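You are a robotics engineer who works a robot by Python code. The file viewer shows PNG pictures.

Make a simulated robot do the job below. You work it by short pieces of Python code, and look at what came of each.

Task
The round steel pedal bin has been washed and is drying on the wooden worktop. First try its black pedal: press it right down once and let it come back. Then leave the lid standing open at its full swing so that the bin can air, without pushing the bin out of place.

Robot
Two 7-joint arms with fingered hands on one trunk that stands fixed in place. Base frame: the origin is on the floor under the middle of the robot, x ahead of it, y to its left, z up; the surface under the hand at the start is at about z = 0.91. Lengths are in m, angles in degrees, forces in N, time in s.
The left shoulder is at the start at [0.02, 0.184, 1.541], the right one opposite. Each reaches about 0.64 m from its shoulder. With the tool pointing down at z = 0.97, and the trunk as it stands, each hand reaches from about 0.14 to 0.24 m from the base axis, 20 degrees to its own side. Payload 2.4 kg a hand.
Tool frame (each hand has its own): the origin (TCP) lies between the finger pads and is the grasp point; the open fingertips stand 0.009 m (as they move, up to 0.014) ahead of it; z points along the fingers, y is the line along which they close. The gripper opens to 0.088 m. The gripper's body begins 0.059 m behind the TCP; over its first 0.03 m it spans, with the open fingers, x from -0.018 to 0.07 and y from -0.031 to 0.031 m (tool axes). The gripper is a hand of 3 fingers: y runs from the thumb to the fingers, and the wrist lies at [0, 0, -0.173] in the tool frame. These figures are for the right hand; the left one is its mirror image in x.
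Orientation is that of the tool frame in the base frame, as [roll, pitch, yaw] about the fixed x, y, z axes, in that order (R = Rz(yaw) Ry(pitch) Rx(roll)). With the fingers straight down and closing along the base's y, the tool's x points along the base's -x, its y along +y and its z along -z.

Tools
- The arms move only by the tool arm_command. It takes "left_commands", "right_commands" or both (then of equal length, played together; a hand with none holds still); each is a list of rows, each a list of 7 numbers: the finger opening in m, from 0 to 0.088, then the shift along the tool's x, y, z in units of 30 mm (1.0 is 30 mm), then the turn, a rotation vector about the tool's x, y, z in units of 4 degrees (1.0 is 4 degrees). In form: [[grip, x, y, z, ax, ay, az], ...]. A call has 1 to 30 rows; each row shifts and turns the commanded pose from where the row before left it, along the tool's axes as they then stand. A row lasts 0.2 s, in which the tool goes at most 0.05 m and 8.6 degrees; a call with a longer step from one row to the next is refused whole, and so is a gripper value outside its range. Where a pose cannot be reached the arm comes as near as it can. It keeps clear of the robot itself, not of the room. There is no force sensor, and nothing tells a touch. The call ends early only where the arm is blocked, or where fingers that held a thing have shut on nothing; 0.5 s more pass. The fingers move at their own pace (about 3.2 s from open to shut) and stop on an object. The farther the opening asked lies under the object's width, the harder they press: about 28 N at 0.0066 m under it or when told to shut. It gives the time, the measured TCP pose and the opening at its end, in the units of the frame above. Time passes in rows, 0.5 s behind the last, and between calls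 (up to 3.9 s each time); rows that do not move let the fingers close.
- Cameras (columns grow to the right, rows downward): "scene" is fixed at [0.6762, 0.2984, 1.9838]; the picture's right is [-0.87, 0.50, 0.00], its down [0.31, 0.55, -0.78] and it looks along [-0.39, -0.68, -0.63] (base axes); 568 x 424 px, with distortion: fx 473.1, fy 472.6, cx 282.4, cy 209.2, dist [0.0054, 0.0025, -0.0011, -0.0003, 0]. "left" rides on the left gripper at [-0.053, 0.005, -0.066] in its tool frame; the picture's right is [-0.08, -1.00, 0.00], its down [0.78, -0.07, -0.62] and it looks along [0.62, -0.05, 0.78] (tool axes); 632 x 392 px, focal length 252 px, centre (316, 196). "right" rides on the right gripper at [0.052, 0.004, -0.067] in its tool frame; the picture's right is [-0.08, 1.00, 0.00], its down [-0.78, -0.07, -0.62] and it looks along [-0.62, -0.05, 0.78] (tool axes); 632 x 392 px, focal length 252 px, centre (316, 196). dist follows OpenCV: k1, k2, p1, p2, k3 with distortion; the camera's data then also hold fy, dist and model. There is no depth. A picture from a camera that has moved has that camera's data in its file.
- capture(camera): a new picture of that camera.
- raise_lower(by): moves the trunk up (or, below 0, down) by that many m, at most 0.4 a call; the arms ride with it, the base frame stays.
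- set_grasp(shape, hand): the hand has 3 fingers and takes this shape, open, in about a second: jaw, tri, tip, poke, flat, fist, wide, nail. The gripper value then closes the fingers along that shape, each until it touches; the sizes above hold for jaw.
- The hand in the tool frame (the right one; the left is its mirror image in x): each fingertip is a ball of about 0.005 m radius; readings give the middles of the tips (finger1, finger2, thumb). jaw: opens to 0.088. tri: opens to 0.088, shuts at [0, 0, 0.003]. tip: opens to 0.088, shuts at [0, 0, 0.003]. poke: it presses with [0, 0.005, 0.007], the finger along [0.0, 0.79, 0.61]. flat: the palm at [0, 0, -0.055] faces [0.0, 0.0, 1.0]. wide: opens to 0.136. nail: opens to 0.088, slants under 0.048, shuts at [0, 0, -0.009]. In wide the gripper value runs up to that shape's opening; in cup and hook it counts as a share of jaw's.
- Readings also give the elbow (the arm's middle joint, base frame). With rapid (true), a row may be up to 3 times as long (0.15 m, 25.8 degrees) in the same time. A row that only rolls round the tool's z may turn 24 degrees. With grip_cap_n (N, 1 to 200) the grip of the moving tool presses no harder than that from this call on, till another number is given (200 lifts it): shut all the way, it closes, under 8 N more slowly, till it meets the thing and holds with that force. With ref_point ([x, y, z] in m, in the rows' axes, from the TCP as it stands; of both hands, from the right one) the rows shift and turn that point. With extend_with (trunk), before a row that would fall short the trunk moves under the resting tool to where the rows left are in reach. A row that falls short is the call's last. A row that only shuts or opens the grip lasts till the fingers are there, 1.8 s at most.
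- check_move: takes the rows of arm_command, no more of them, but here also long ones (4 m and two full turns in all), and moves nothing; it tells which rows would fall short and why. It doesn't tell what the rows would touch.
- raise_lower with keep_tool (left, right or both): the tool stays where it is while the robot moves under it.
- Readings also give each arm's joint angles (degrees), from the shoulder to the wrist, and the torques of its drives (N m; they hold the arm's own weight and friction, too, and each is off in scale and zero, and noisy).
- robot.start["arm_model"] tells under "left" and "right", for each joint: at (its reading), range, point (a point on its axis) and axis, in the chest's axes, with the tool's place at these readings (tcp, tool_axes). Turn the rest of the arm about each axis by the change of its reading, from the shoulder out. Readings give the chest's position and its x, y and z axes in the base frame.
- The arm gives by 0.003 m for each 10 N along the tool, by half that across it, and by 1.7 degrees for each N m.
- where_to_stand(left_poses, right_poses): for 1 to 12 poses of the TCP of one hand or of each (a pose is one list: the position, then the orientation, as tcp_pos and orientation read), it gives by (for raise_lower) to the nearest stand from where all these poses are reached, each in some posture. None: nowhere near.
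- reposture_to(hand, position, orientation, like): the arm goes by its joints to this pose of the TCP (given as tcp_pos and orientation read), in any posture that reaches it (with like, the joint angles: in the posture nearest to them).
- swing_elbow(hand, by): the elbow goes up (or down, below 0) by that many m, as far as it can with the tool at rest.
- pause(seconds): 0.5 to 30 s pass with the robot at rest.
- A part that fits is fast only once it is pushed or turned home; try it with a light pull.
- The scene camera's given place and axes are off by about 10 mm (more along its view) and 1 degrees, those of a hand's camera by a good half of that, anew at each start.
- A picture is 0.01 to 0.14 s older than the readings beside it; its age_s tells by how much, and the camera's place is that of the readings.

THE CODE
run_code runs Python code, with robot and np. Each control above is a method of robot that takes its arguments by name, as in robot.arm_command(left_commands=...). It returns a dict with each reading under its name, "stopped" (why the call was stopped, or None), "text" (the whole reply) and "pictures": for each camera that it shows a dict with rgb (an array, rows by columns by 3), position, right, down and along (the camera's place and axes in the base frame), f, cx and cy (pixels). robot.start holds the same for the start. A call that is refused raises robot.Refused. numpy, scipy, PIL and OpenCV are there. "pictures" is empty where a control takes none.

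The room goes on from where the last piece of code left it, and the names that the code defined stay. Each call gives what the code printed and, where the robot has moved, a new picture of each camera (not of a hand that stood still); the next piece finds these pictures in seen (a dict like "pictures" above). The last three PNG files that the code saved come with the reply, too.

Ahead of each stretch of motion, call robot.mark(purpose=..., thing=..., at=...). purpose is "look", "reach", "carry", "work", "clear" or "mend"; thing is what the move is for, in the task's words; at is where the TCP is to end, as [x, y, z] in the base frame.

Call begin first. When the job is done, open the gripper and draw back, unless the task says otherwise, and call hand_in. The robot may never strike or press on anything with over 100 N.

Request:
begin()

```text
The code runs in /workdir/runs/start0.
t: 0.0
left_tcp_pos: [0.2243, -0.0301, 1.6021]
left_orientation: [-180.0, 0.0, -179.8]
left_finger_gap: 0.0878
left_shape: jaw
left_fingertips: [[-0.008, 0.0488, 0.0025], [0.0079, 0.0488, 0.0036], [0.0001, -0.0499, 0.0031]]
left_joint angles: [141.4, 5.6, 86.9, 84.2, 140.8, 96.9, -9.5]
left_joint torques: [5.15, 1.63, 1.61, -1.59, -0.04, -0.01, 0.01]
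left_elbow: [0.1708, 0.1799, 1.7276]
right_tcp_pos: [0.2786, -0.3062, 1.5999]
right_orientation: [-180.0, 0.0, -180.0]
right_finger_gap: 0.0879
right_shape: jaw
right_fingertips: [[0.0082, 0.0486, 0.0041], [-0.0083, 0.0488, 0.0034], [0.0, -0.0501, 0.0029]]
right_joint angles: [151.9, -17.4, -61.3, 87.1, -147.3, 92.7, 34.7]
right_joint torques: [4.76, -0.34, -1.7, -1.76, -0.04, 0.03, 0.03]
right_elbow: [0.1412, -0.1339, 1.743]
trunk travel left (down, up): [-0.754, 0.076]
chest position: [0.0004, -0.0005, 1.5407]
chest axes: [[1.0, 0.0004, -0.0002], [-0.0004, 1.0, 0.0001], [0.0002, -0.0001, 1.0]]
at 0 s; pictures: scene, right, left
```

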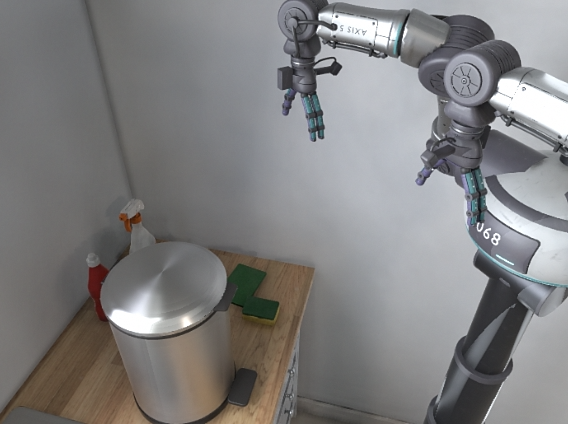

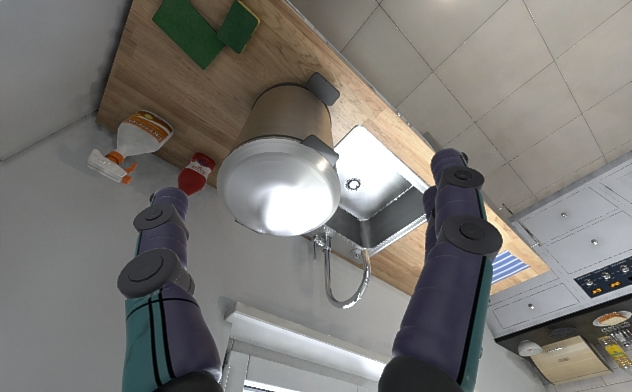

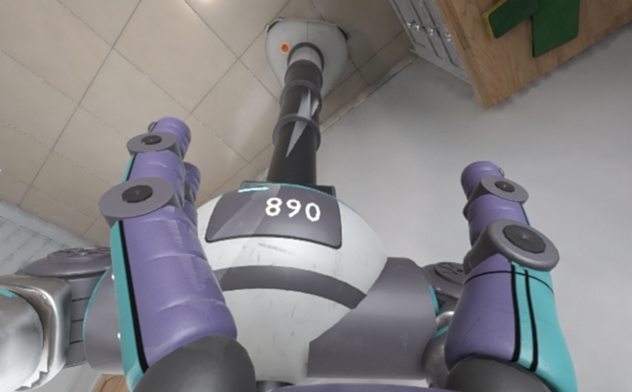

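```python
from PIL import Image
import json
S=robot.start
print(S.keys())
for k,p in S['pictures'].items():
    print(k,{a:(b if a!='rgb' else b.shape) for a,b in p.items()})
print(S['arm_model'])
def up(p,name,box=None,s=3):
    im=Image.fromarray(p['rgb'])
    if box: im=im.crop(box)
    im=im.resize((im.width*s,im.height*s),Image.LANCZOS); im.save(name)
up(S['pictures']['scene'],'a.png',(60,180,330,424),5)
up(S['pictures']['right'],'b.png',(190,50,400,260),6)
```

```text
dict_keys(['stopped', 'text', 't', 'left_tcp_pos', 'left_orientation', 'left_finger_gap', 'left_shape', 'left_fingertips', 'left_joint angles', 'left_joint torques', 'left_elbow', 'right_tcp_pos', 'right_orientation', 'right_finger_gap', 'right_shape', 'right_fingertips', 'right_joint angles', 'right_joint torques', 'right_elbow', 'trunk travel left (down, up)', 'chest position', 'chest axes', 'pictures', 'arm_model'])
scene {'position': array([0.6762, 0.2984, 1.9838]), 'right': array([-0.8679,  0.4967,  0.    ]), 'down': array([ 0.3123,  0.5456, -0.7777]), 'along': array([-0.3863, -0.675 , -0.6286]), 'f': 473.1, 'cx': 282.4, 'cy': 209.2, 'fy': 472.6, 'dist': array([ 0.0054,  0.0025, -0.0011, -0.0003,  0.    ]), 'model': 'radial', 'age_s': 0.039, 'rgb': (424, 568, 3)}
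right {'position': array([ 0.2253, -0.3036,  1.6692]), 'right': array([8.460e-02, 9.964e-01, 3.000e-04]), 'down': array([ 0.7814, -0.0666,  0.6205]), 'along': array([ 0.6182, -0.0522, -0.7842]), 'f': 252.2, 'cx': 316.0, 'cy': 196.0, 'age_s': 0.027, 'rgb': (392, 632, 3)}
left {'position': array([ 0.2755, -0.0244,  1.6666]), 'right': array([ 8.630e-02, -9.963e-01, -3.000e-04]), 'down': array([-0.7809, -0.0678,  0.621 ]), 'along': array([-0.6187, -0.0533, -0.7838]), 'f': 252.2, 'cx': 316.0, 'cy': 196.0, 'age_s': 0.022, 'rgb': (392, 632, 3)}
{'left': {'at': [141.38, 5.59, 86.94, 84.24, 140.8, 96.91, -9.48], 'range': [[-66.0, 170.0], [-23.0, 147.0], [-147.0, 147.0], [2.0, 144.0], [-164.0, 164.0], [-115.0, 115.0], [-172.0, 172.0]], 'point': [[0.0197, 0.1233, 0.0002], [0.0197, 0.1844, 0.0002], [0.0642, 0.1914, 0.056], [0.1709, 0.1817, 0.1874], [0.1984, 0.1176, 0.2161], [0.2231, -0.0293, 0.2342], [0.2231, -0.0294, 0.1792]], 'axis': [[0.0, -1.0, 0.0001], [-0.7814, 0.0, 0.624], [-0.621, -0.0974, -0.7777], [0.7771, 0.0531, -0.6272], [-0.1642, 0.979, -0.1206], [0.9862, 0.1654, 0.0002], [-0.0003, 0.0004, 1.0]], 'slides': [False, False, False, False, False, False, False], 'tcp': [0.2231, -0.0294, 0.0611], 'tool_axes': [[-1.0, -0.0007, -0.0003], [-0.0007, 1.0, -0.0004], [0.0003, -0.0004, -1.0]]}, 'right': {'at': [151.86, -17.41, -61.34, 87.14, -147.29, 92.7, 34.7], 'range': [[-66.0, 170.0], [-23.0, 147.0], [-147.0, 147.0], [2.0, 144.0], [-164.0, 164.0], [-115.0, 115.0], [-172.0, 172.0]], 'point': [[0.0197, -0.1231, 0.0002], [0.0197, -0.1842, 0.0002], [0.0519, -0.1628, 0.0606], [0.1416, -0.1346, 0.2017], [0.1928, -0.1837, 0.227], [0.2782, -0.307, 0.2342], [0.2781, -0.3071, 0.1792]], 'axis': [[0.0, -1.0, 0.0001], [0.8819, 0.0, -0.4714], [0.4498, 0.2992, 0.8415], [0.7063, 0.4576, -0.5402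], [0.5684, -0.8214, 0.0474], [0.8223, 0.5691, -0.0005], [-0.0002, -0.0005, -1.0]], 'slides': [False, False, False, False, False, False, False], 'tcp': [0.2781, -0.3071, 0.0611], 'tool_axes': [[-1.0, 0.0002, 0.0002], [0.0002, 1.0, -0.0005], [-0.0002, -0.0005, -1.0]]}}
at 0 s; pictures: a.png, b.png
```

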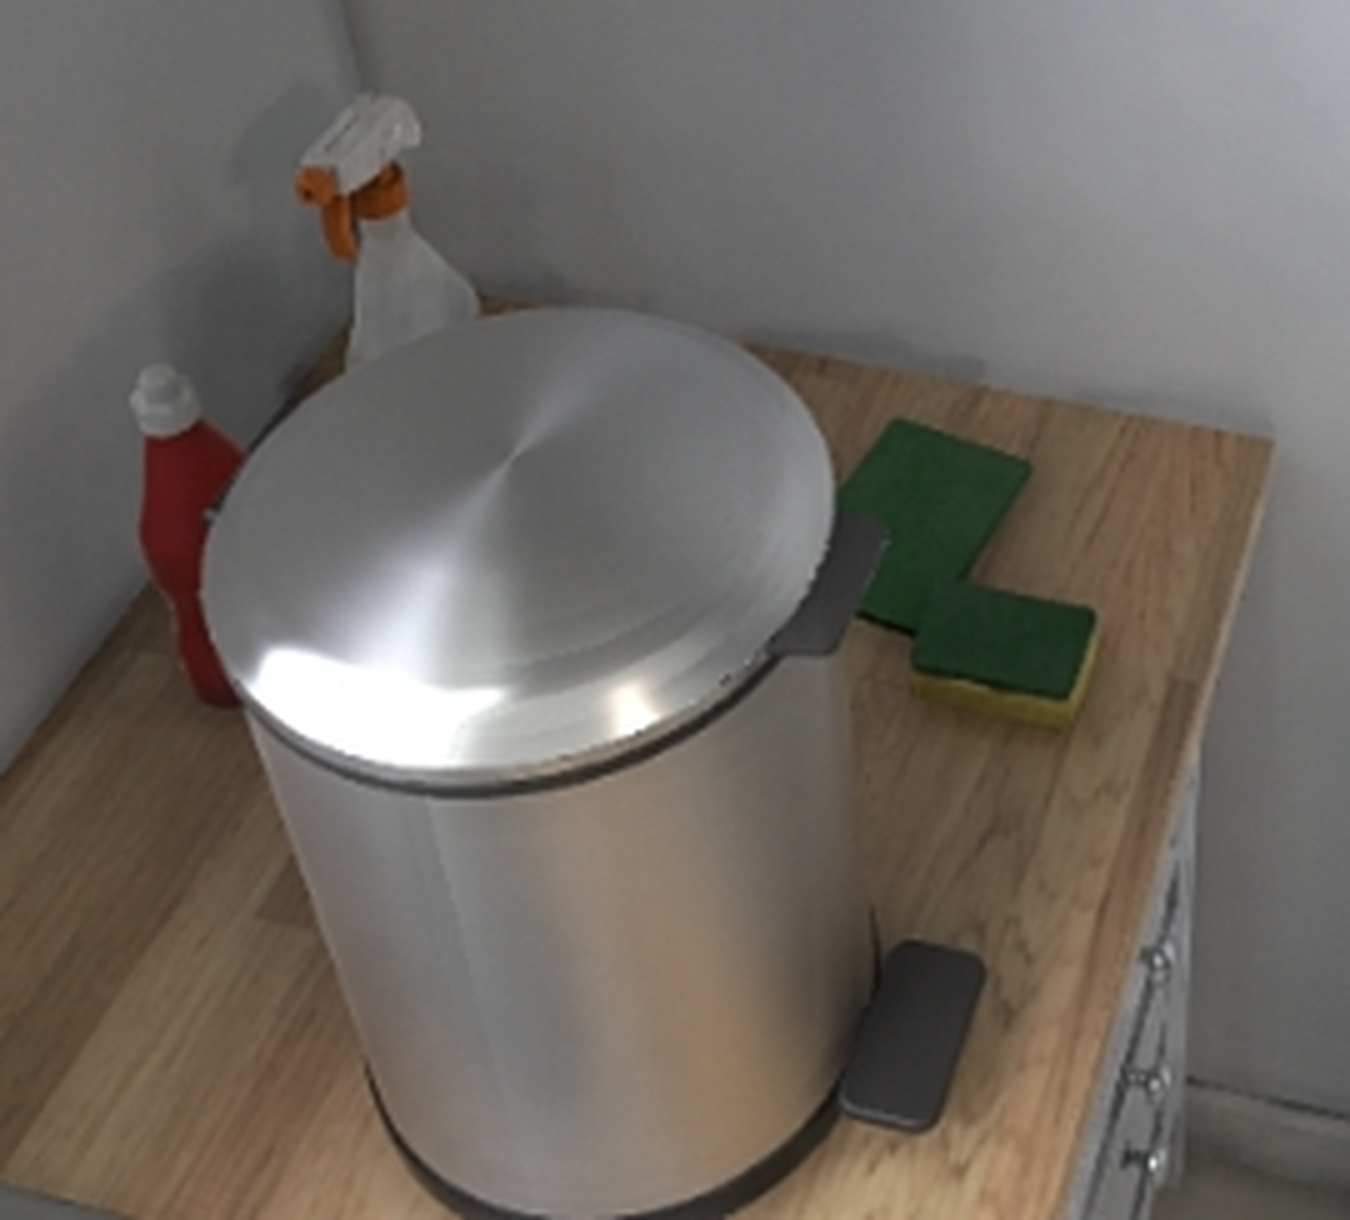

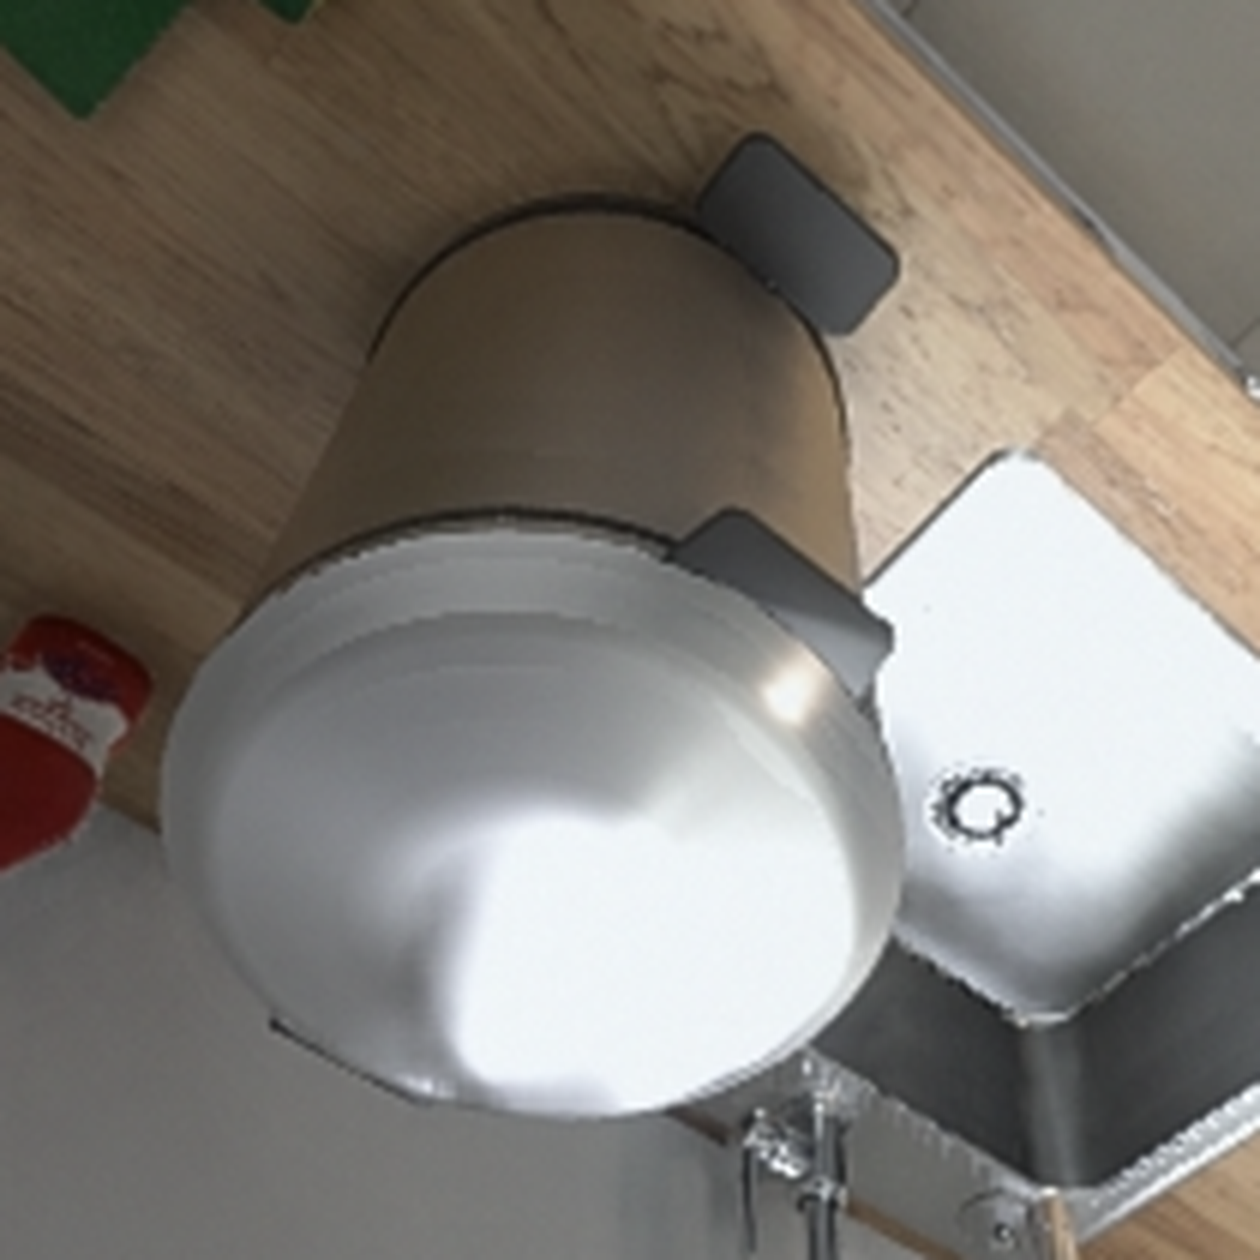

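```python
import cv2
from scipy.spatial.transform import Rotation as Ro
from scipy.optimize import least_squares
np.set_printoptions(precision=4,suppress=True,linewidth=160)
def ray(p,uv):
    u,v=uv
    if 'dist' in p:
        K=np.array([[p['f'],0,p['cx']],[0,p['fy'],p['cy']],[0,0,1]])
        x,y=cv2.undistortPoints(np.array([[[u,v]]],float),K,np.array(p['dist']))[0,0]
    else: x,y=(u-p['cx'])/p['f'],(v-p['cy'])/p['f']
    d=x*np.array(p['right'])+y*np.array(p['down'])+np.array(p['along'])
    return np.array(p['position']),d/np.linalg.norm(d)
def proj(p,X):
    X=np.atleast_2d(X)-p['position']
    c=np.stack([X@p['right'],X@p['down'],X@p['along']],1)
    if 'dist' in p:
        K=np.array([[p['f'],0,p['cx']],[0,p['fy'],p['cy']],[0,0,1]])
        return cv2.projectPoints(c,np.zeros(3),np.zeros(3),K,np.array(p['dist']))[0][:,0]
    return np.stack([p['cx']+p['f']*c[:,0]/c[:,2],p['cy']+p['f']*c[:,1]/c[:,2]],1)
def tri(*obs):
    A=np.zeros((3,3));b=np.zeros(3);rs=[ray(p,uv) for p,uv in obs]
    for o,d in rs:
        M=np.eye(3)-np.outer(d,d);A+=M;b+=M@o
    X=np.linalg.solve(A,b)
    return X,[round(float(np.linalg.norm(np.cross(X-o,d))),4) for o,d in rs]
def onz(p,uv,z):
    o,d=ray(p,uv);return o+d*(z-o[2])/d[2]
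sc0=S['pictures']['scene'];r0=S['pictures']['right'];l0=S['pictures']['left']
A=lambda x,y:(60+(x+.5)/5-.5,180+(y+.5)/5-.5)
B=lambda x,y:(190+(x+.5)/6-.5,50+(y+.5)/6-.5)
pts={'ped f-':((993,953),(755,122)),'ped f+':((932,1136),(908,265)),'ped b+':((833,1112),(843,342)),'ped b-':((897,935),(690,208)),
'tab f-':((890,528),(738,503)),'tab f+':((835,655),(897,635)),'tab r+':((770,650),(860,695)),'tab r-':((835,505),(672,555))}
for k,(a,b) in pts.items(): print(k,*tri((sc0,A(*a)),(r0,B(*b))))
print('sponge', tri((sc0,A(1032,465)),(r0,(166,-3))), tri((sc0,A(900,418)),(r0,(152,19))))
for uv in [A(1272,440),A(1200,720),A(1060,1210),A(760,345),A(0,775),A(140,590)]: print(onz(sc0,uv,.91))
for uv in [(280,0),B(860,0),B(1240,380),(549,269),(97,115),(133,0),(215,187)]: print(onz(r0,uv,.91))
up(r0,'a.png',None,2);up(sc0,'b.png',(240,0,568,260),4);up(l0,'c.png',None,2)
```

```text
ped f- [ 0.3881 -0.3212  0.902 ] [0.0043, 0.0043]
ped f+ [ 0.4587 -0.2512  0.898 ] [0.0034, 0.0034]
ped b+ [ 0.4944 -0.2855  0.8976] [0.0042, 0.0042]
ped b- [ 0.4247 -0.3565  0.8979] [0.0053, 0.0053]
tab f- [ 0.4229 -0.3282  1.2362] [0.0027, 0.0027]
tab f+ [ 0.4716 -0.28    1.2359] [0.0012, 0.0012]
tab r+ [ 0.4929 -0.2934  1.2372] [0.0019, 0.0019]
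tab r- [ 0.4379 -0.3503  1.2372] [0.0028, 0.0028]
sponge (array([ 0.1867, -0.6857,  0.8296]), [0.01, 0.01]) (array([ 0.2374, -0.7552,  0.8309]), [0.003, 0.003])
[ 0.0751 -0.5526  0.91  ]
[ 0.2264 -0.3914  0.91  ]
[ 0.428  -0.1857  0.91  ]
[ 0.3194 -0.7915  0.91  ]
[ 0.8107 -0.6839  0.91  ]
[ 0.7165 -0.7797  0.91  ]
[ 0.2246 -0.3891  0.91  ]
[ 0.3382 -0.2682  0.91  ]
[ 0.5231 -0.0833  0.91  ]
[1.3843 0.7631 0.91  ]
[ 0.452  -0.9951  0.91  ]
[ 0.1951 -0.7372  0.91  ]
[ 0.7491 -0.7262  0.91  ]
at 0 s; pictures: a.png, b.png, c.png
```

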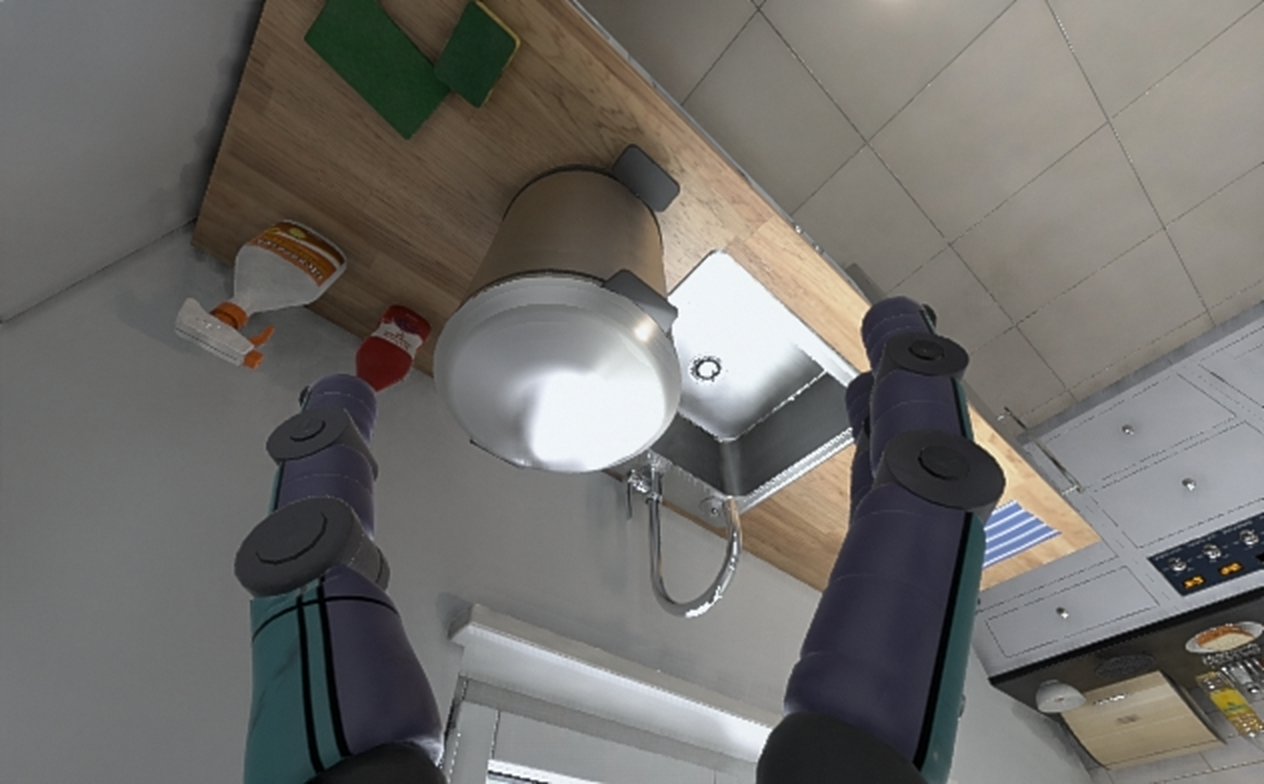

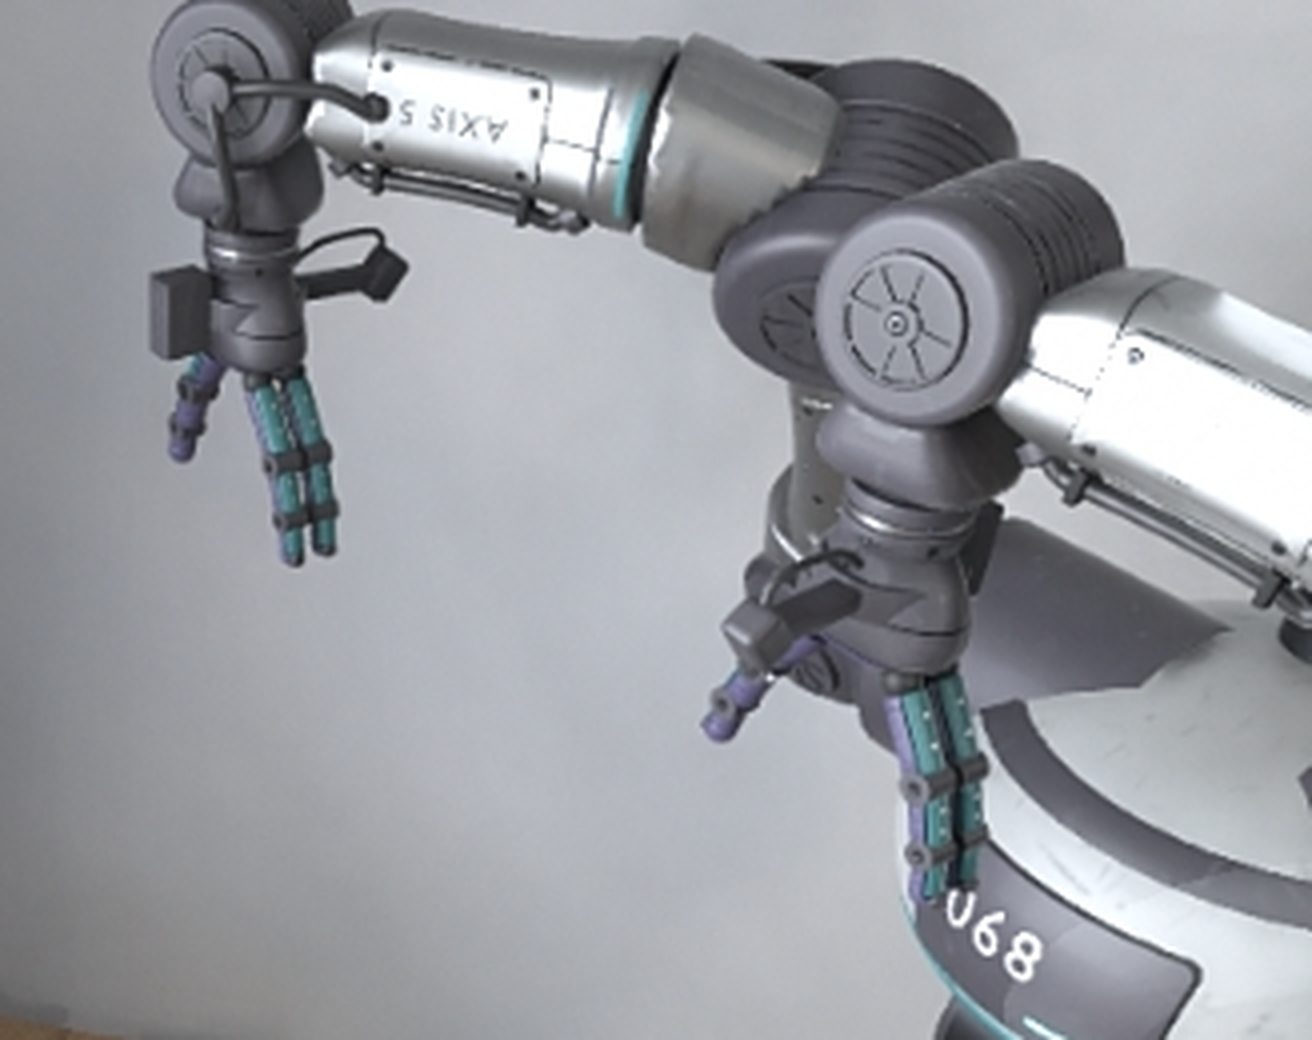

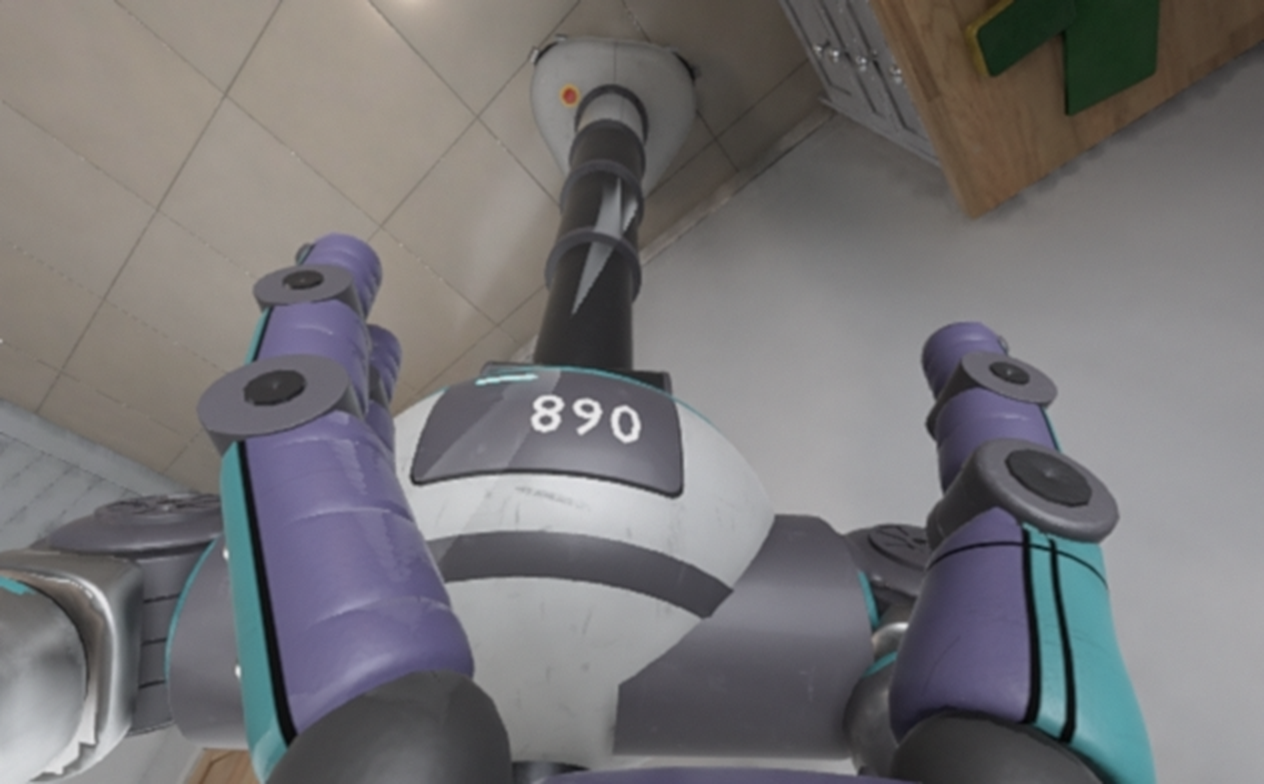

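```python
from PIL import ImageDraw
def crop(p,box,s,gam=1.0,marks=None,grid=10):
    a=(255*(p['rgb']/255.)**gam).astype(np.uint8)
    im=Image.fromarray(a).crop(box); im=im.resize((im.width*s,im.height*s),Image.BICUBIC)
    d=ImageDraw.Draw(im)
    if grid:
        for u in range((box[0]//grid+1)*grid,box[2],grid):
            x=(u-box[0]+.5)*s; d.line([x,0,x,8],fill='yellow'); d.text((x+2,8),str(u),fill='yellow')
        for v in range((box[1]//grid+1)*grid,box[3],grid):
            y=(v-box[1]+.5)*s; d.line([0,y,8,y],fill='yellow'); d.text((10,y-4),str(v),fill='yellow')
    if marks is not None:
        for u,v in marks:
            x=(u-box[0]+.5)*s;y=(v-box[1]+.5)*s; d.ellipse([x-2,y-2,x+2,y+2],fill='red')
    return im
crop(sc0,(215,250,325,340),12,.7).save('a.png')
crop(r0,(140,0,270,80),10,.7).save('b.png')
crop(l0,(460,0,600,120),9,.7).save('c.png')
```

```text
at 0 s; pictures: a.png, b.png, c.png
```

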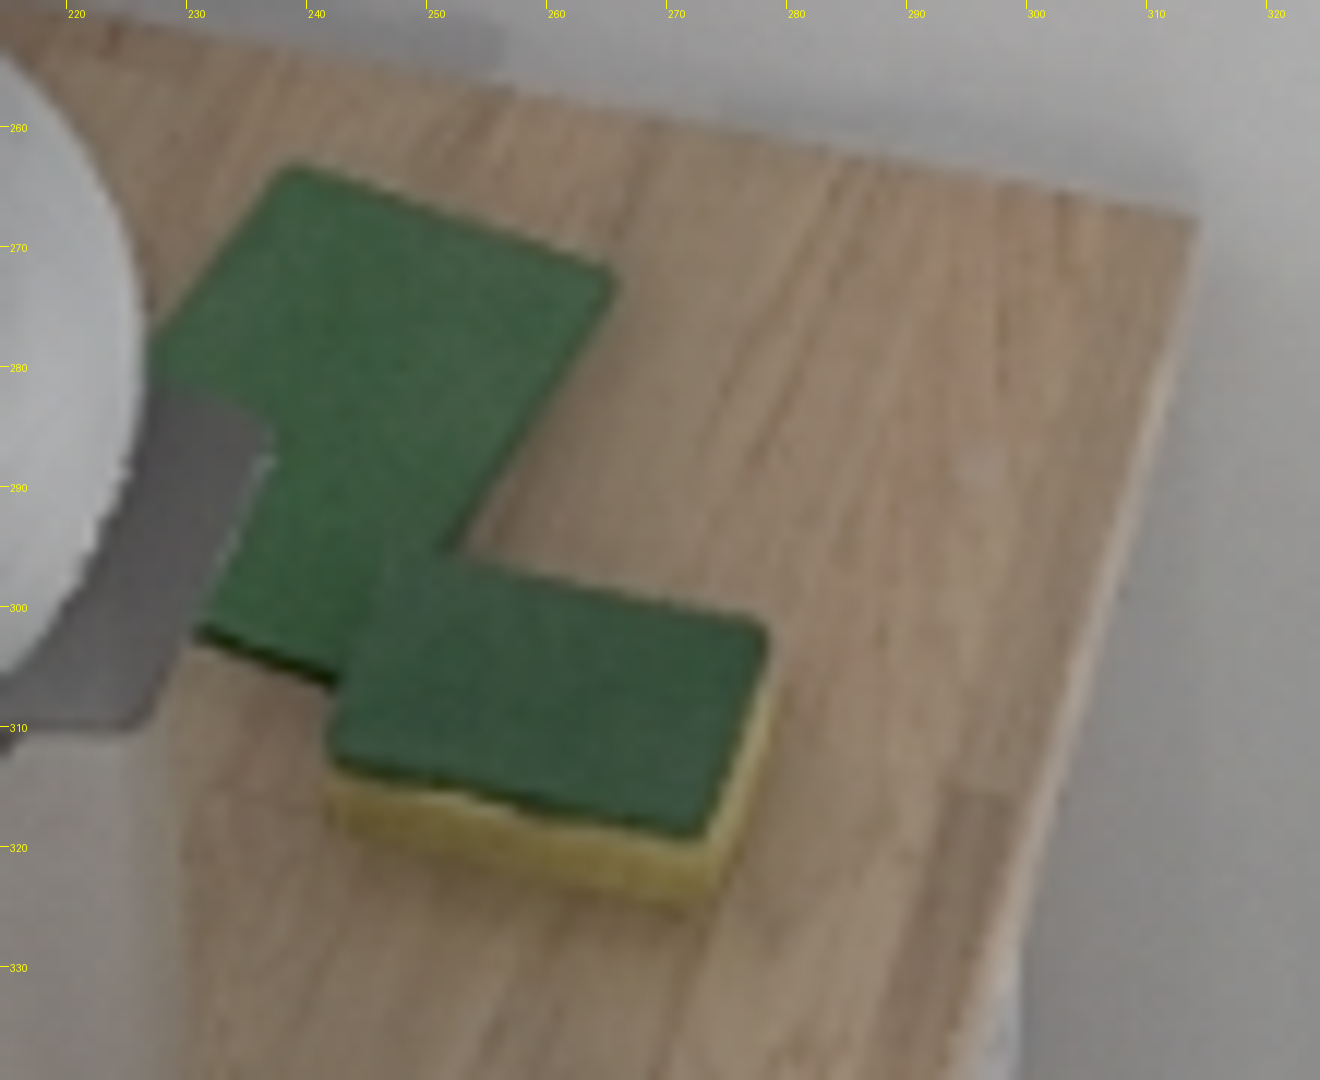

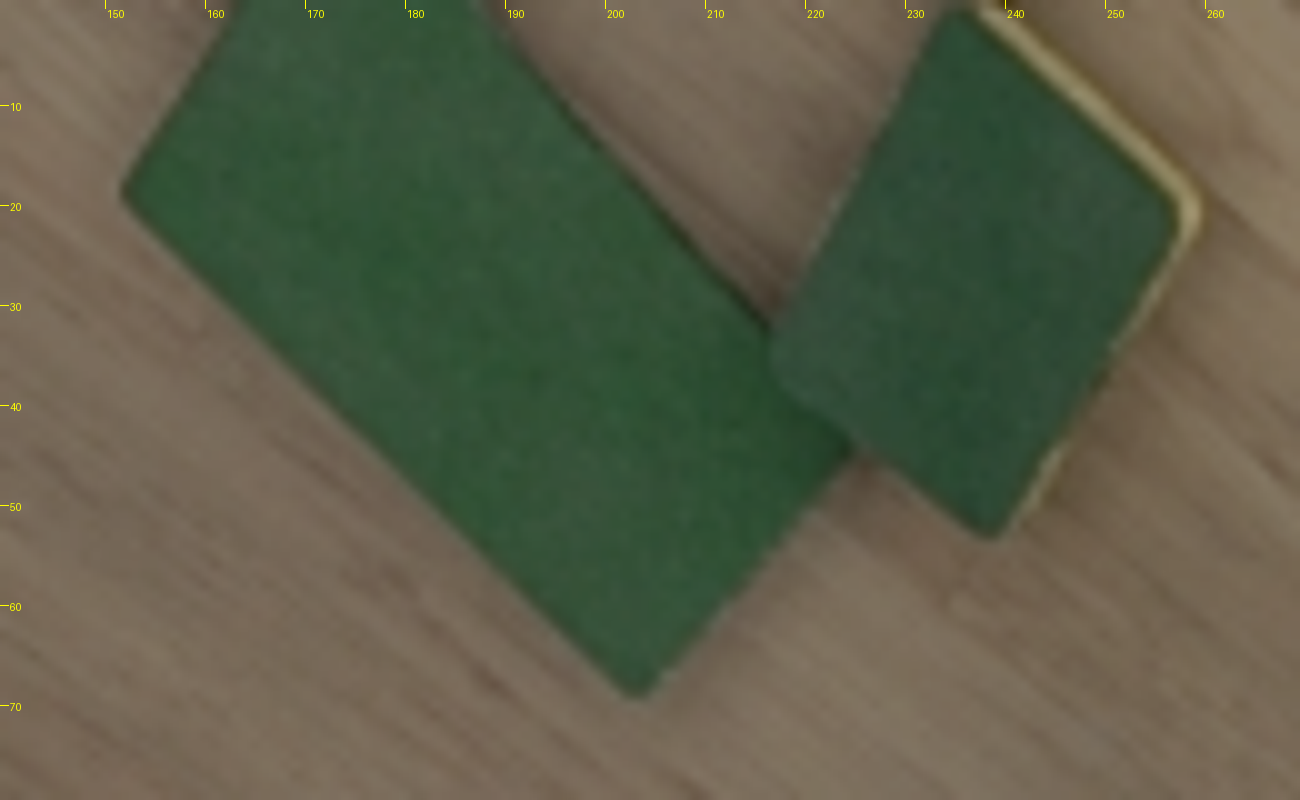

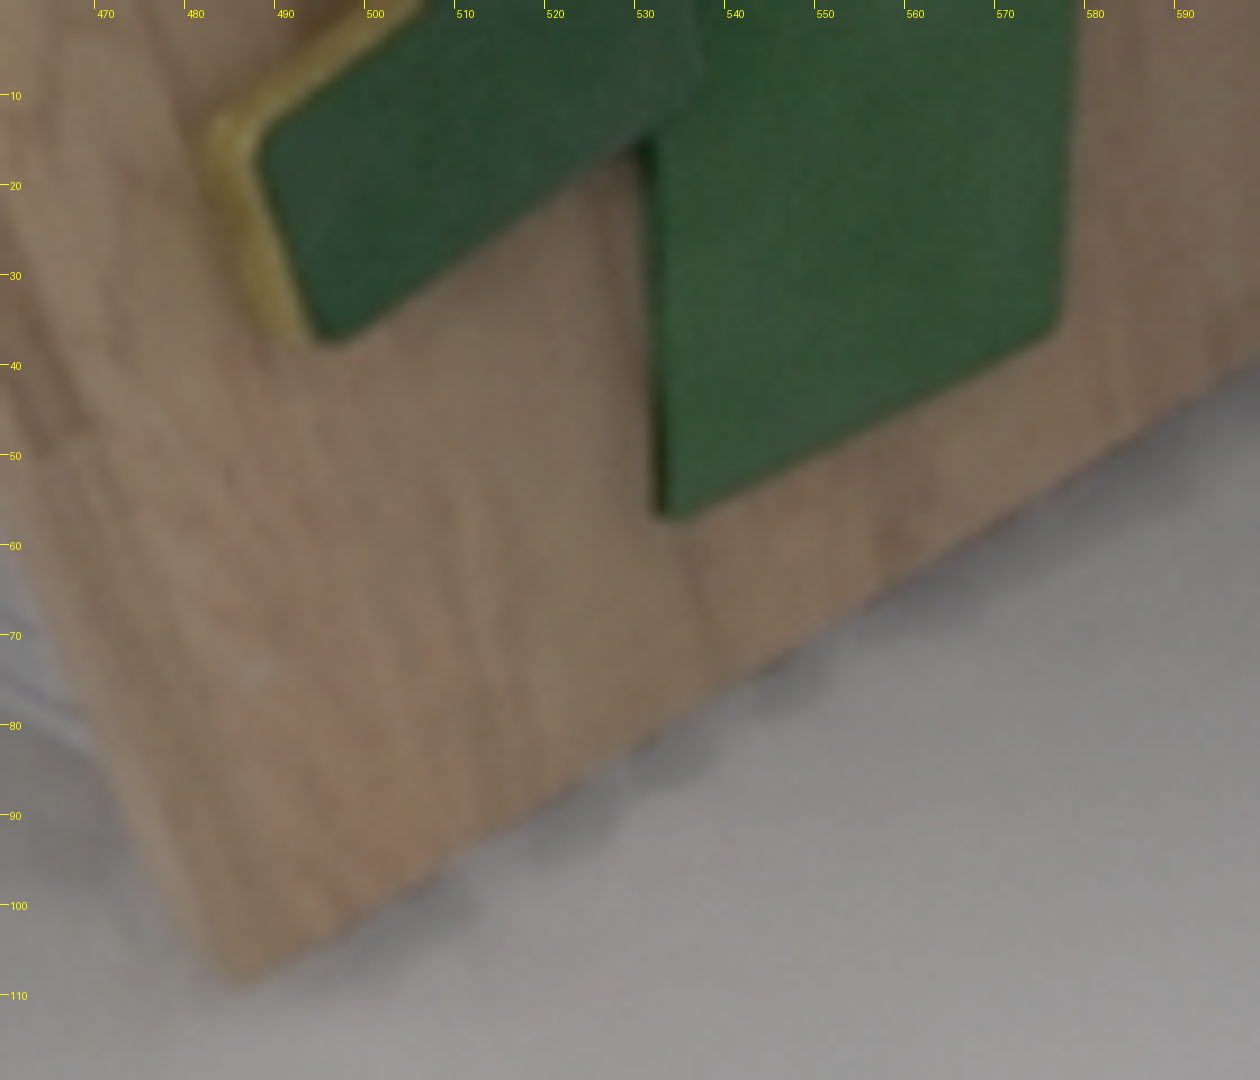

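```python
def pose(r,h): return np.array(r[h+'_tcp_pos']),Ro.from_euler('xyz',r[h+'_orientation'],degrees=True).as_matrix()
def tips(r,h):
    p,R=pose(r,h);return p+np.array(r[h+'_fingertips'])@R.T
tr,tl=tips(S,'right'),tips(S,'left')
print(proj(sc0,tr),proj(sc0,tl),proj(r0,tr),proj(l0,tl))
def side(ims):
    W=sum(i.width for i in ims);H=max(i.height for i in ims);o=Image.new('RGB',(W,H));x=0
    for i in ims:o.paste(i,(x,0));x+=i.width
    return o
side([crop(sc0,(270,85,340,155),10,.8,proj(sc0,tr)),crop(sc0,(405,165,495,240),10,.8,proj(sc0,tl))]).save('a.png')
side([crop(r0,(130,165,210,245),8,.7,proj(r0,tr)),crop(r0,(405,135,495,235),8,.7,proj(r0,tr))]).save('b.png')
side([crop(l0,(125,100,215,200),8,.7,proj(l0,tl)),crop(l0,(445,145,535,235),8,.7,proj(l0,tl))]).save('c.png')
```

```text
[[328.7728 130.9767]
 [320.4383 133.1751]
 [293.6203 107.3532]] [[476.2828 215.022 ]
 [484.8232 211.731 ]
 [426.2471 175.1546]] [[466.7244 155.4027]
 [455.387  195.8557]
 [184.8116 196.9789]] [[163.17   161.0971]
 [178.0258 199.0861]
 [462.8695 200.9364]]
at 0 s; pictures: a.png, b.png, c.png
```

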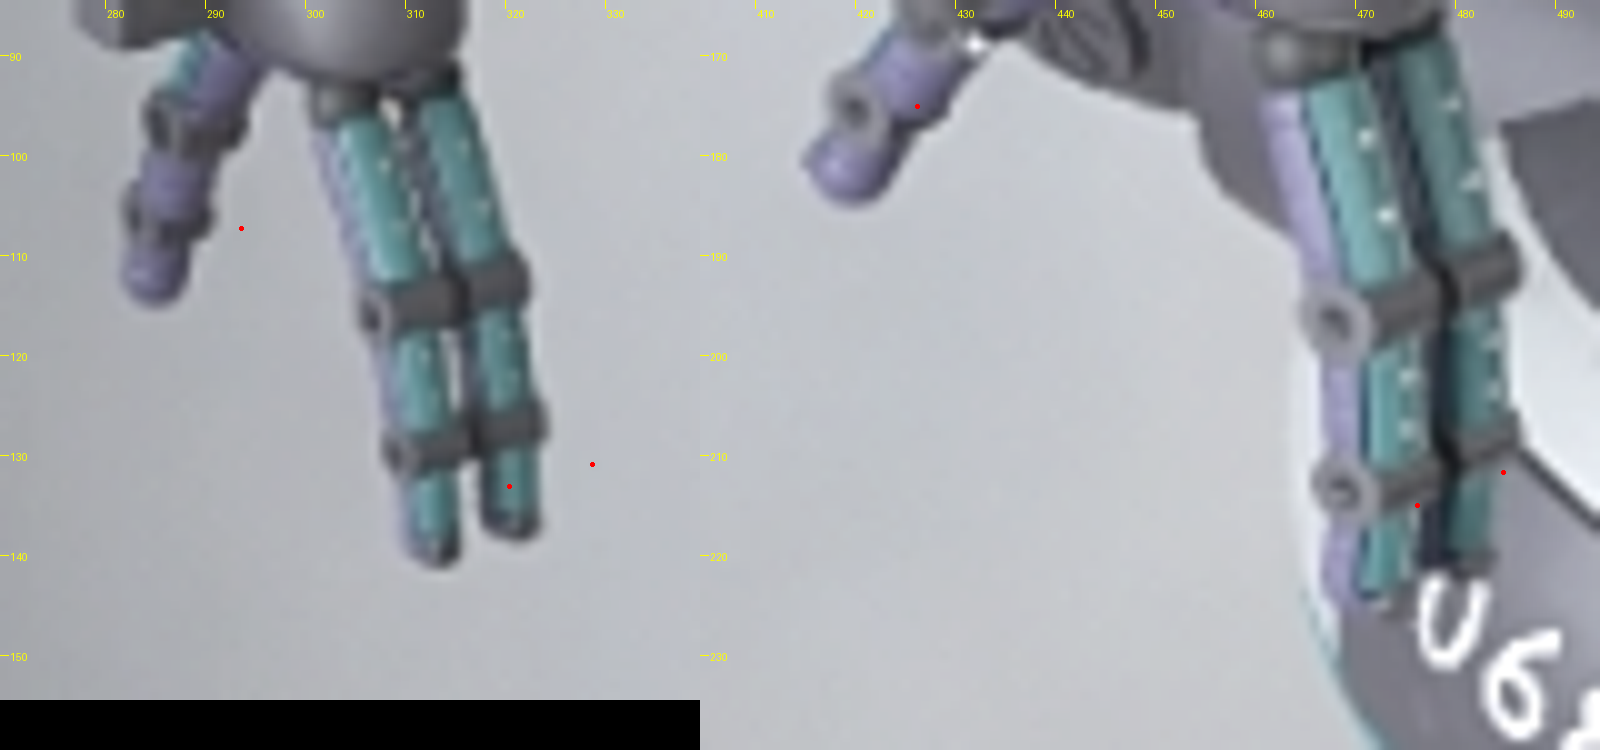

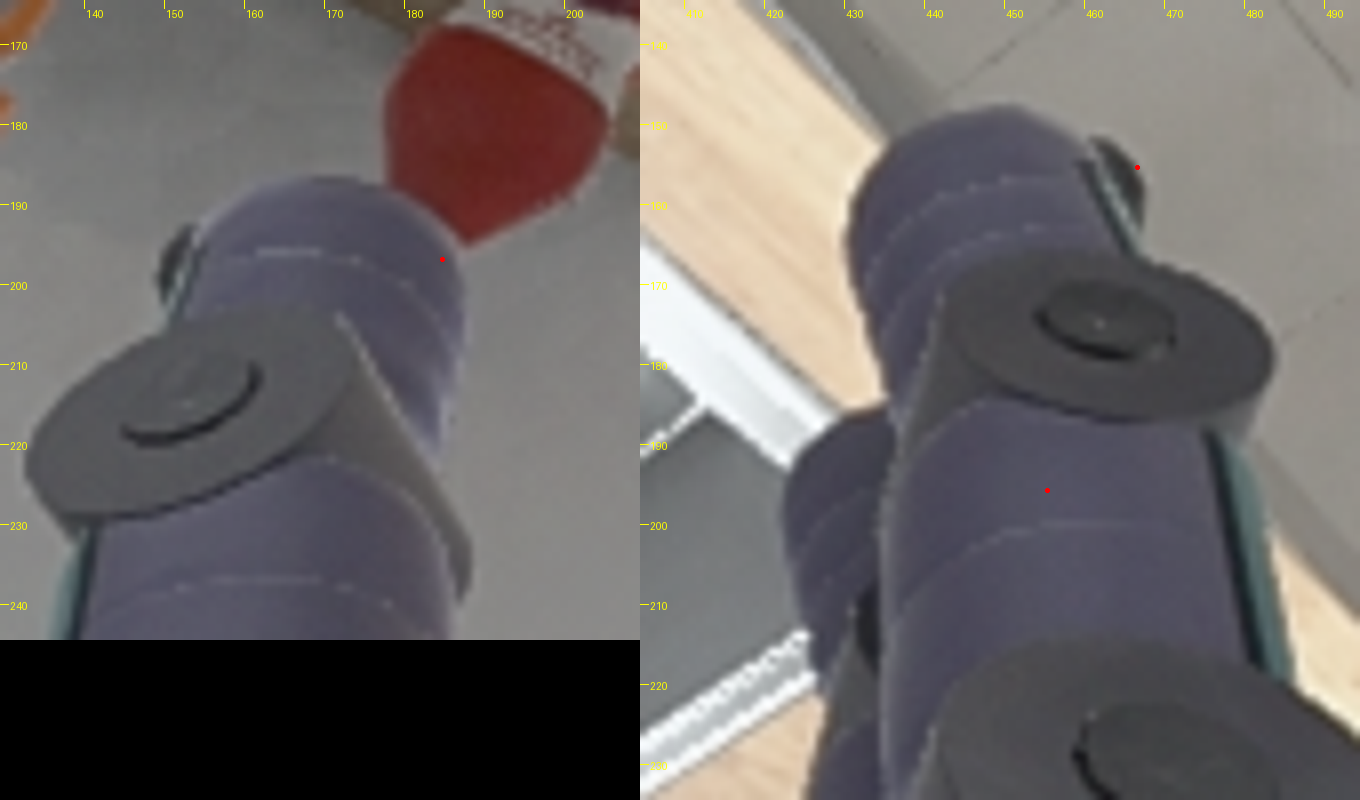

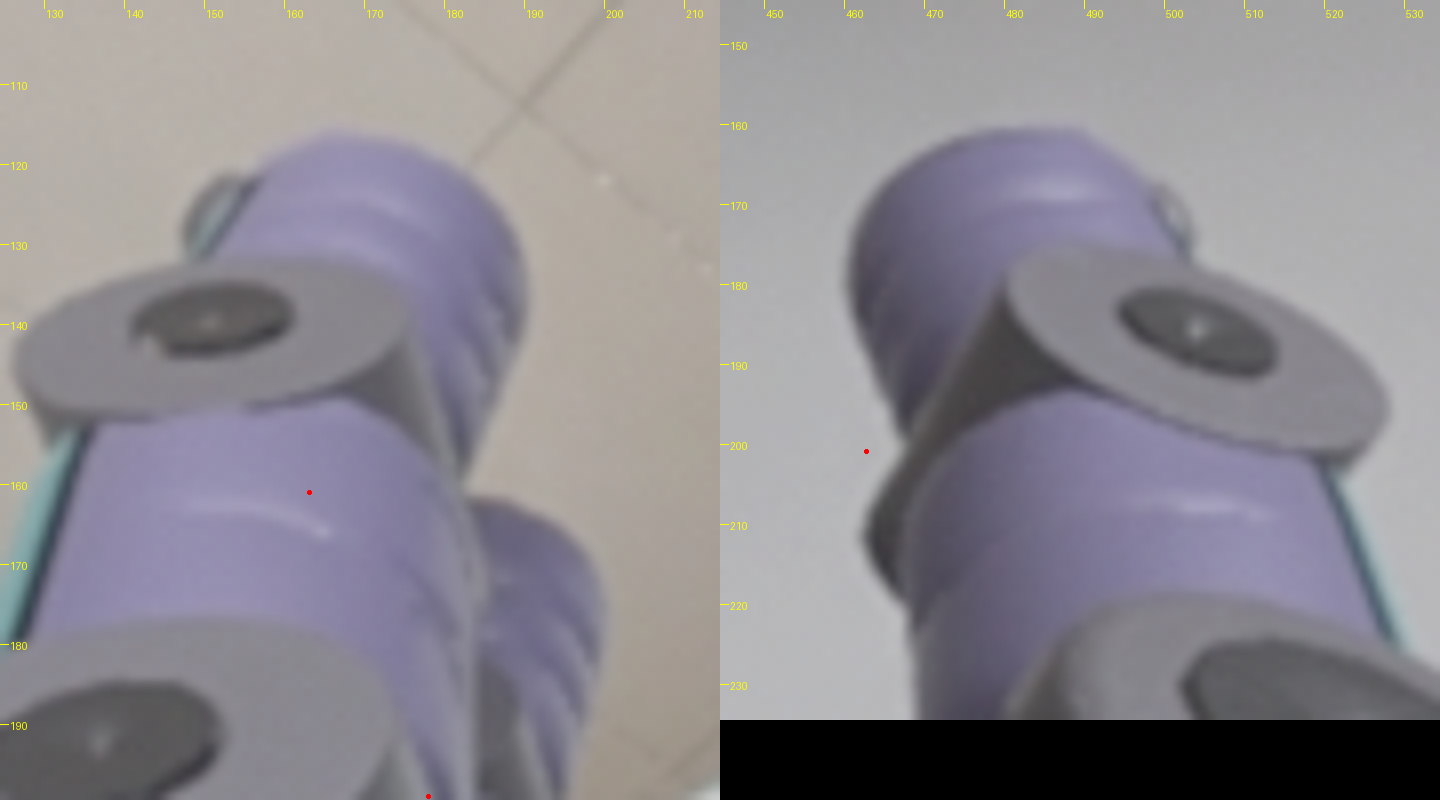

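```python
def corr(p,x):
    q=dict(p);M=np.stack([p['right'],p['down'],p['along']],1)
    q['position']=np.array(p['position'])+M@x[:3]
    M2=M@Ro.from_rotvec(x[3:]).as_matrix()
    q['right'],q['down'],q['along']=M2.T
    return q
PIC={'s0':('scene',sc0),'r0':('right',r0),'l0':('left',l0)}
known=[('s0',tr[0],(320.3,135.6),.7),('s0',tr[1],(312.5,138),.7),('s0',tr[2],(284.9,112),.7),
('s0',tl[0],(470.8,222),1.2),('s0',tl[1],(479.5,218.5),1.2),('s0',tl[2],(419.5,181),.8),
('r0',tr[0],(447.5,164),2.5),('r0',tr[1],(438,200.5),2.5),('r0',tr[2],(170,203),2.5),
('l0',tl[0],(171,135),2.5),('l0',tl[1],(183,177.5),2.5),('l0',tl[2],(479.5,178),2.5)]
LM={k:{'s0':A(*a),'r0':B(*b)} for k,(a,b) in pts.items()}
LM.update({'padA':{'s0':(238.2,262.7),'r0':(151,18.5),'l0':(577.3,36.3)},
'padB':{'s0':(266.5,271.8),'l0':(534,58)},
'sp1':{'s0':(279,301),'r0':(235,-1.5),'l0':(494.5,39)},
'sp2':{'s0':(273,318.3),'r0':(258.5,21),'l0':(488.5,14.5)},
'sp3':{'s0':(241,311.8),'r0':(239,54.5)},
'corner':{'s0':(314.2,267.7),'l0':(486,109.5)},
'plank':{'s0':(293.5,315.3),'l0':(469.5,47)}})
ZP={'corner':(.91,.005),'plank':(.91,.005)}
CI={'scene':0,'right':1,'left':2}
def BA(ZP=ZP,verbose=True):
    names=list(LM)
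    X0=[tri(*[(PIC[c][1],uv) for c,uv in LM[n].items()])[0] for n in names]
    def res(x):
        cams={k:corr(p,x[6*CI[c]:6*CI[c]+6]) for k,(c,p) in PIC.items()}
        r=list(x[:6]/[.01,.01,.015,.017,.017,.017])+list(x[6:12]/([.006]*3+[.01]*3))+list(x[12:18]/([.006]*3+[.01]*3))
        for c,X,uv,s in known: r+=list((proj(cams[c],X)[0]-uv)/s)
        for i,n in enumerate(names):
            X=x[18+3*i:21+3*i]
            for c,uv in LM[n].items(): r+=list((proj(cams[c],X)[0]-uv)/(.7 if c[0]=='s' or c[1:]=='0' else 1.2))
            if n in ZP: r.append((X[2]-ZP[n][0])/ZP[n][1])
        return np.array(r)
    o=least_squares(res,np.r_[np.zeros(18),np.ravel(X0)],loss='soft_l1',x_scale=.01)
    sd=np.sqrt(np.diag(np.linalg.inv(o.jac.T@o.jac)))
    P={n:o.x[18+3*i:21+3*i] for i,n in enumerate(names)}
    if verbose:
        print('cost',o.cost,len(o.fun)-len(o.x));print(o.x[:18].reshape(3,6))
        for i,n in enumerate(names): print(n,P[n],sd[18+3*i:21+3*i])
    return {c:o.x[6*i:6*i+6] for c,i in CI.items()},P
BA({});CC,P=BA()
```

```text
cost 6.298465655748797 45
[[ 0.0026 -0.006   0.0137  0.0053  0.0148  0.0031]
 [ 0.0051 -0.0026 -0.001  -0.0044  0.0066  0.0005]
 [-0.0038  0.0069  0.0029 -0.0078  0.0003  0.0058]]
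ped f- [ 0.3767 -0.3078  0.9455] [0.005  0.0056 0.011 ]
ped f+ [ 0.4444 -0.2417  0.9395] [0.0052 0.0051 0.0107]
ped b+ [ 0.4783 -0.2744  0.9402] [0.0053 0.0055 0.0108]
ped b- [ 0.4114 -0.3411  0.9429] [0.0051 0.0061 0.0112]
tab f- [ 0.4093 -0.317   1.2613] [0.0028 0.0032 0.0042]
tab f+ [ 0.4565 -0.2718  1.2594] [0.003  0.0031 0.0042]
tab r+ [ 0.4768 -0.2845  1.2609] [0.0029 0.0032 0.0042]
tab r- [ 0.4234 -0.3379  1.2628] [0.0029 0.0033 0.0043]
padA [ 0.2365 -0.7055  0.9024] [0.0063 0.0156 0.0187]
padB [ 0.1803 -0.6203  0.9078] [0.007  0.0151 0.0196]
sp1 [ 0.2151 -0.4806  0.9286] [0.0057 0.0087 0.0153]
sp2 [ 0.2618 -0.4356  0.9329] [0.0052 0.0076 0.0135]
sp3 [ 0.3274 -0.5014  0.9316] [0.0052 0.0088 0.0136]
corner [ 0.0279 -0.5792  0.8833] [0.0117 0.019  0.0268]
plank [ 0.1893 -0.4443  0.8909] [0.0065 0.0105 0.0185]
cost 6.856067785194694 47
[[ 0.0015 -0.0025  0.015   0.0097  0.0169  0.    ]
 [ 0.0043 -0.0027 -0.0011 -0.0061  0.0141  0.0017]
 [-0.004   0.0069  0.0029 -0.007   0.0022  0.005 ]]
ped f- [ 0.376  -0.3033  0.9555] [0.0049 0.0041 0.0061]
ped f+ [ 0.4429 -0.2378  0.9492] [0.0049 0.004  0.0061]
ped b+ [ 0.4765 -0.27    0.95  ] [0.0049 0.0041 0.0062]
ped b- [ 0.4103 -0.336   0.9531] [0.005  0.0043 0.0063]
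tab f- [ 0.4086 -0.3145  1.2647] [0.0027 0.0023 0.003 ]
tab f+ [ 0.4556 -0.2693  1.2627] [0.0028 0.0024 0.0031]
tab r+ [ 0.4758 -0.2819  1.2641] [0.0028 0.0024 0.0031]
tab r- [ 0.4227 -0.3351  1.2662] [0.0028 0.0024 0.0031]
padA [ 0.2391 -0.6911  0.9198] [0.006  0.0082 0.009 ]
padB [ 0.1839 -0.6077  0.9252] [0.0062 0.0096 0.0106]
sp1 [ 0.2173 -0.473   0.9423] [0.0054 0.0054 0.0083]
sp2 [ 0.2631 -0.429   0.9455] [0.0052 0.0048 0.0068]
sp3 [ 0.3276 -0.4934  0.9441] [0.0053 0.0053 0.0071]
corner [ 0.0377 -0.5616  0.9095] [0.0066 0.0066 0.0048]
plank [ 0.1927 -0.4347  0.9093] [0.0056 0.005  0.0046]
at 0 s; pictures: none, as the robot has not moved
```

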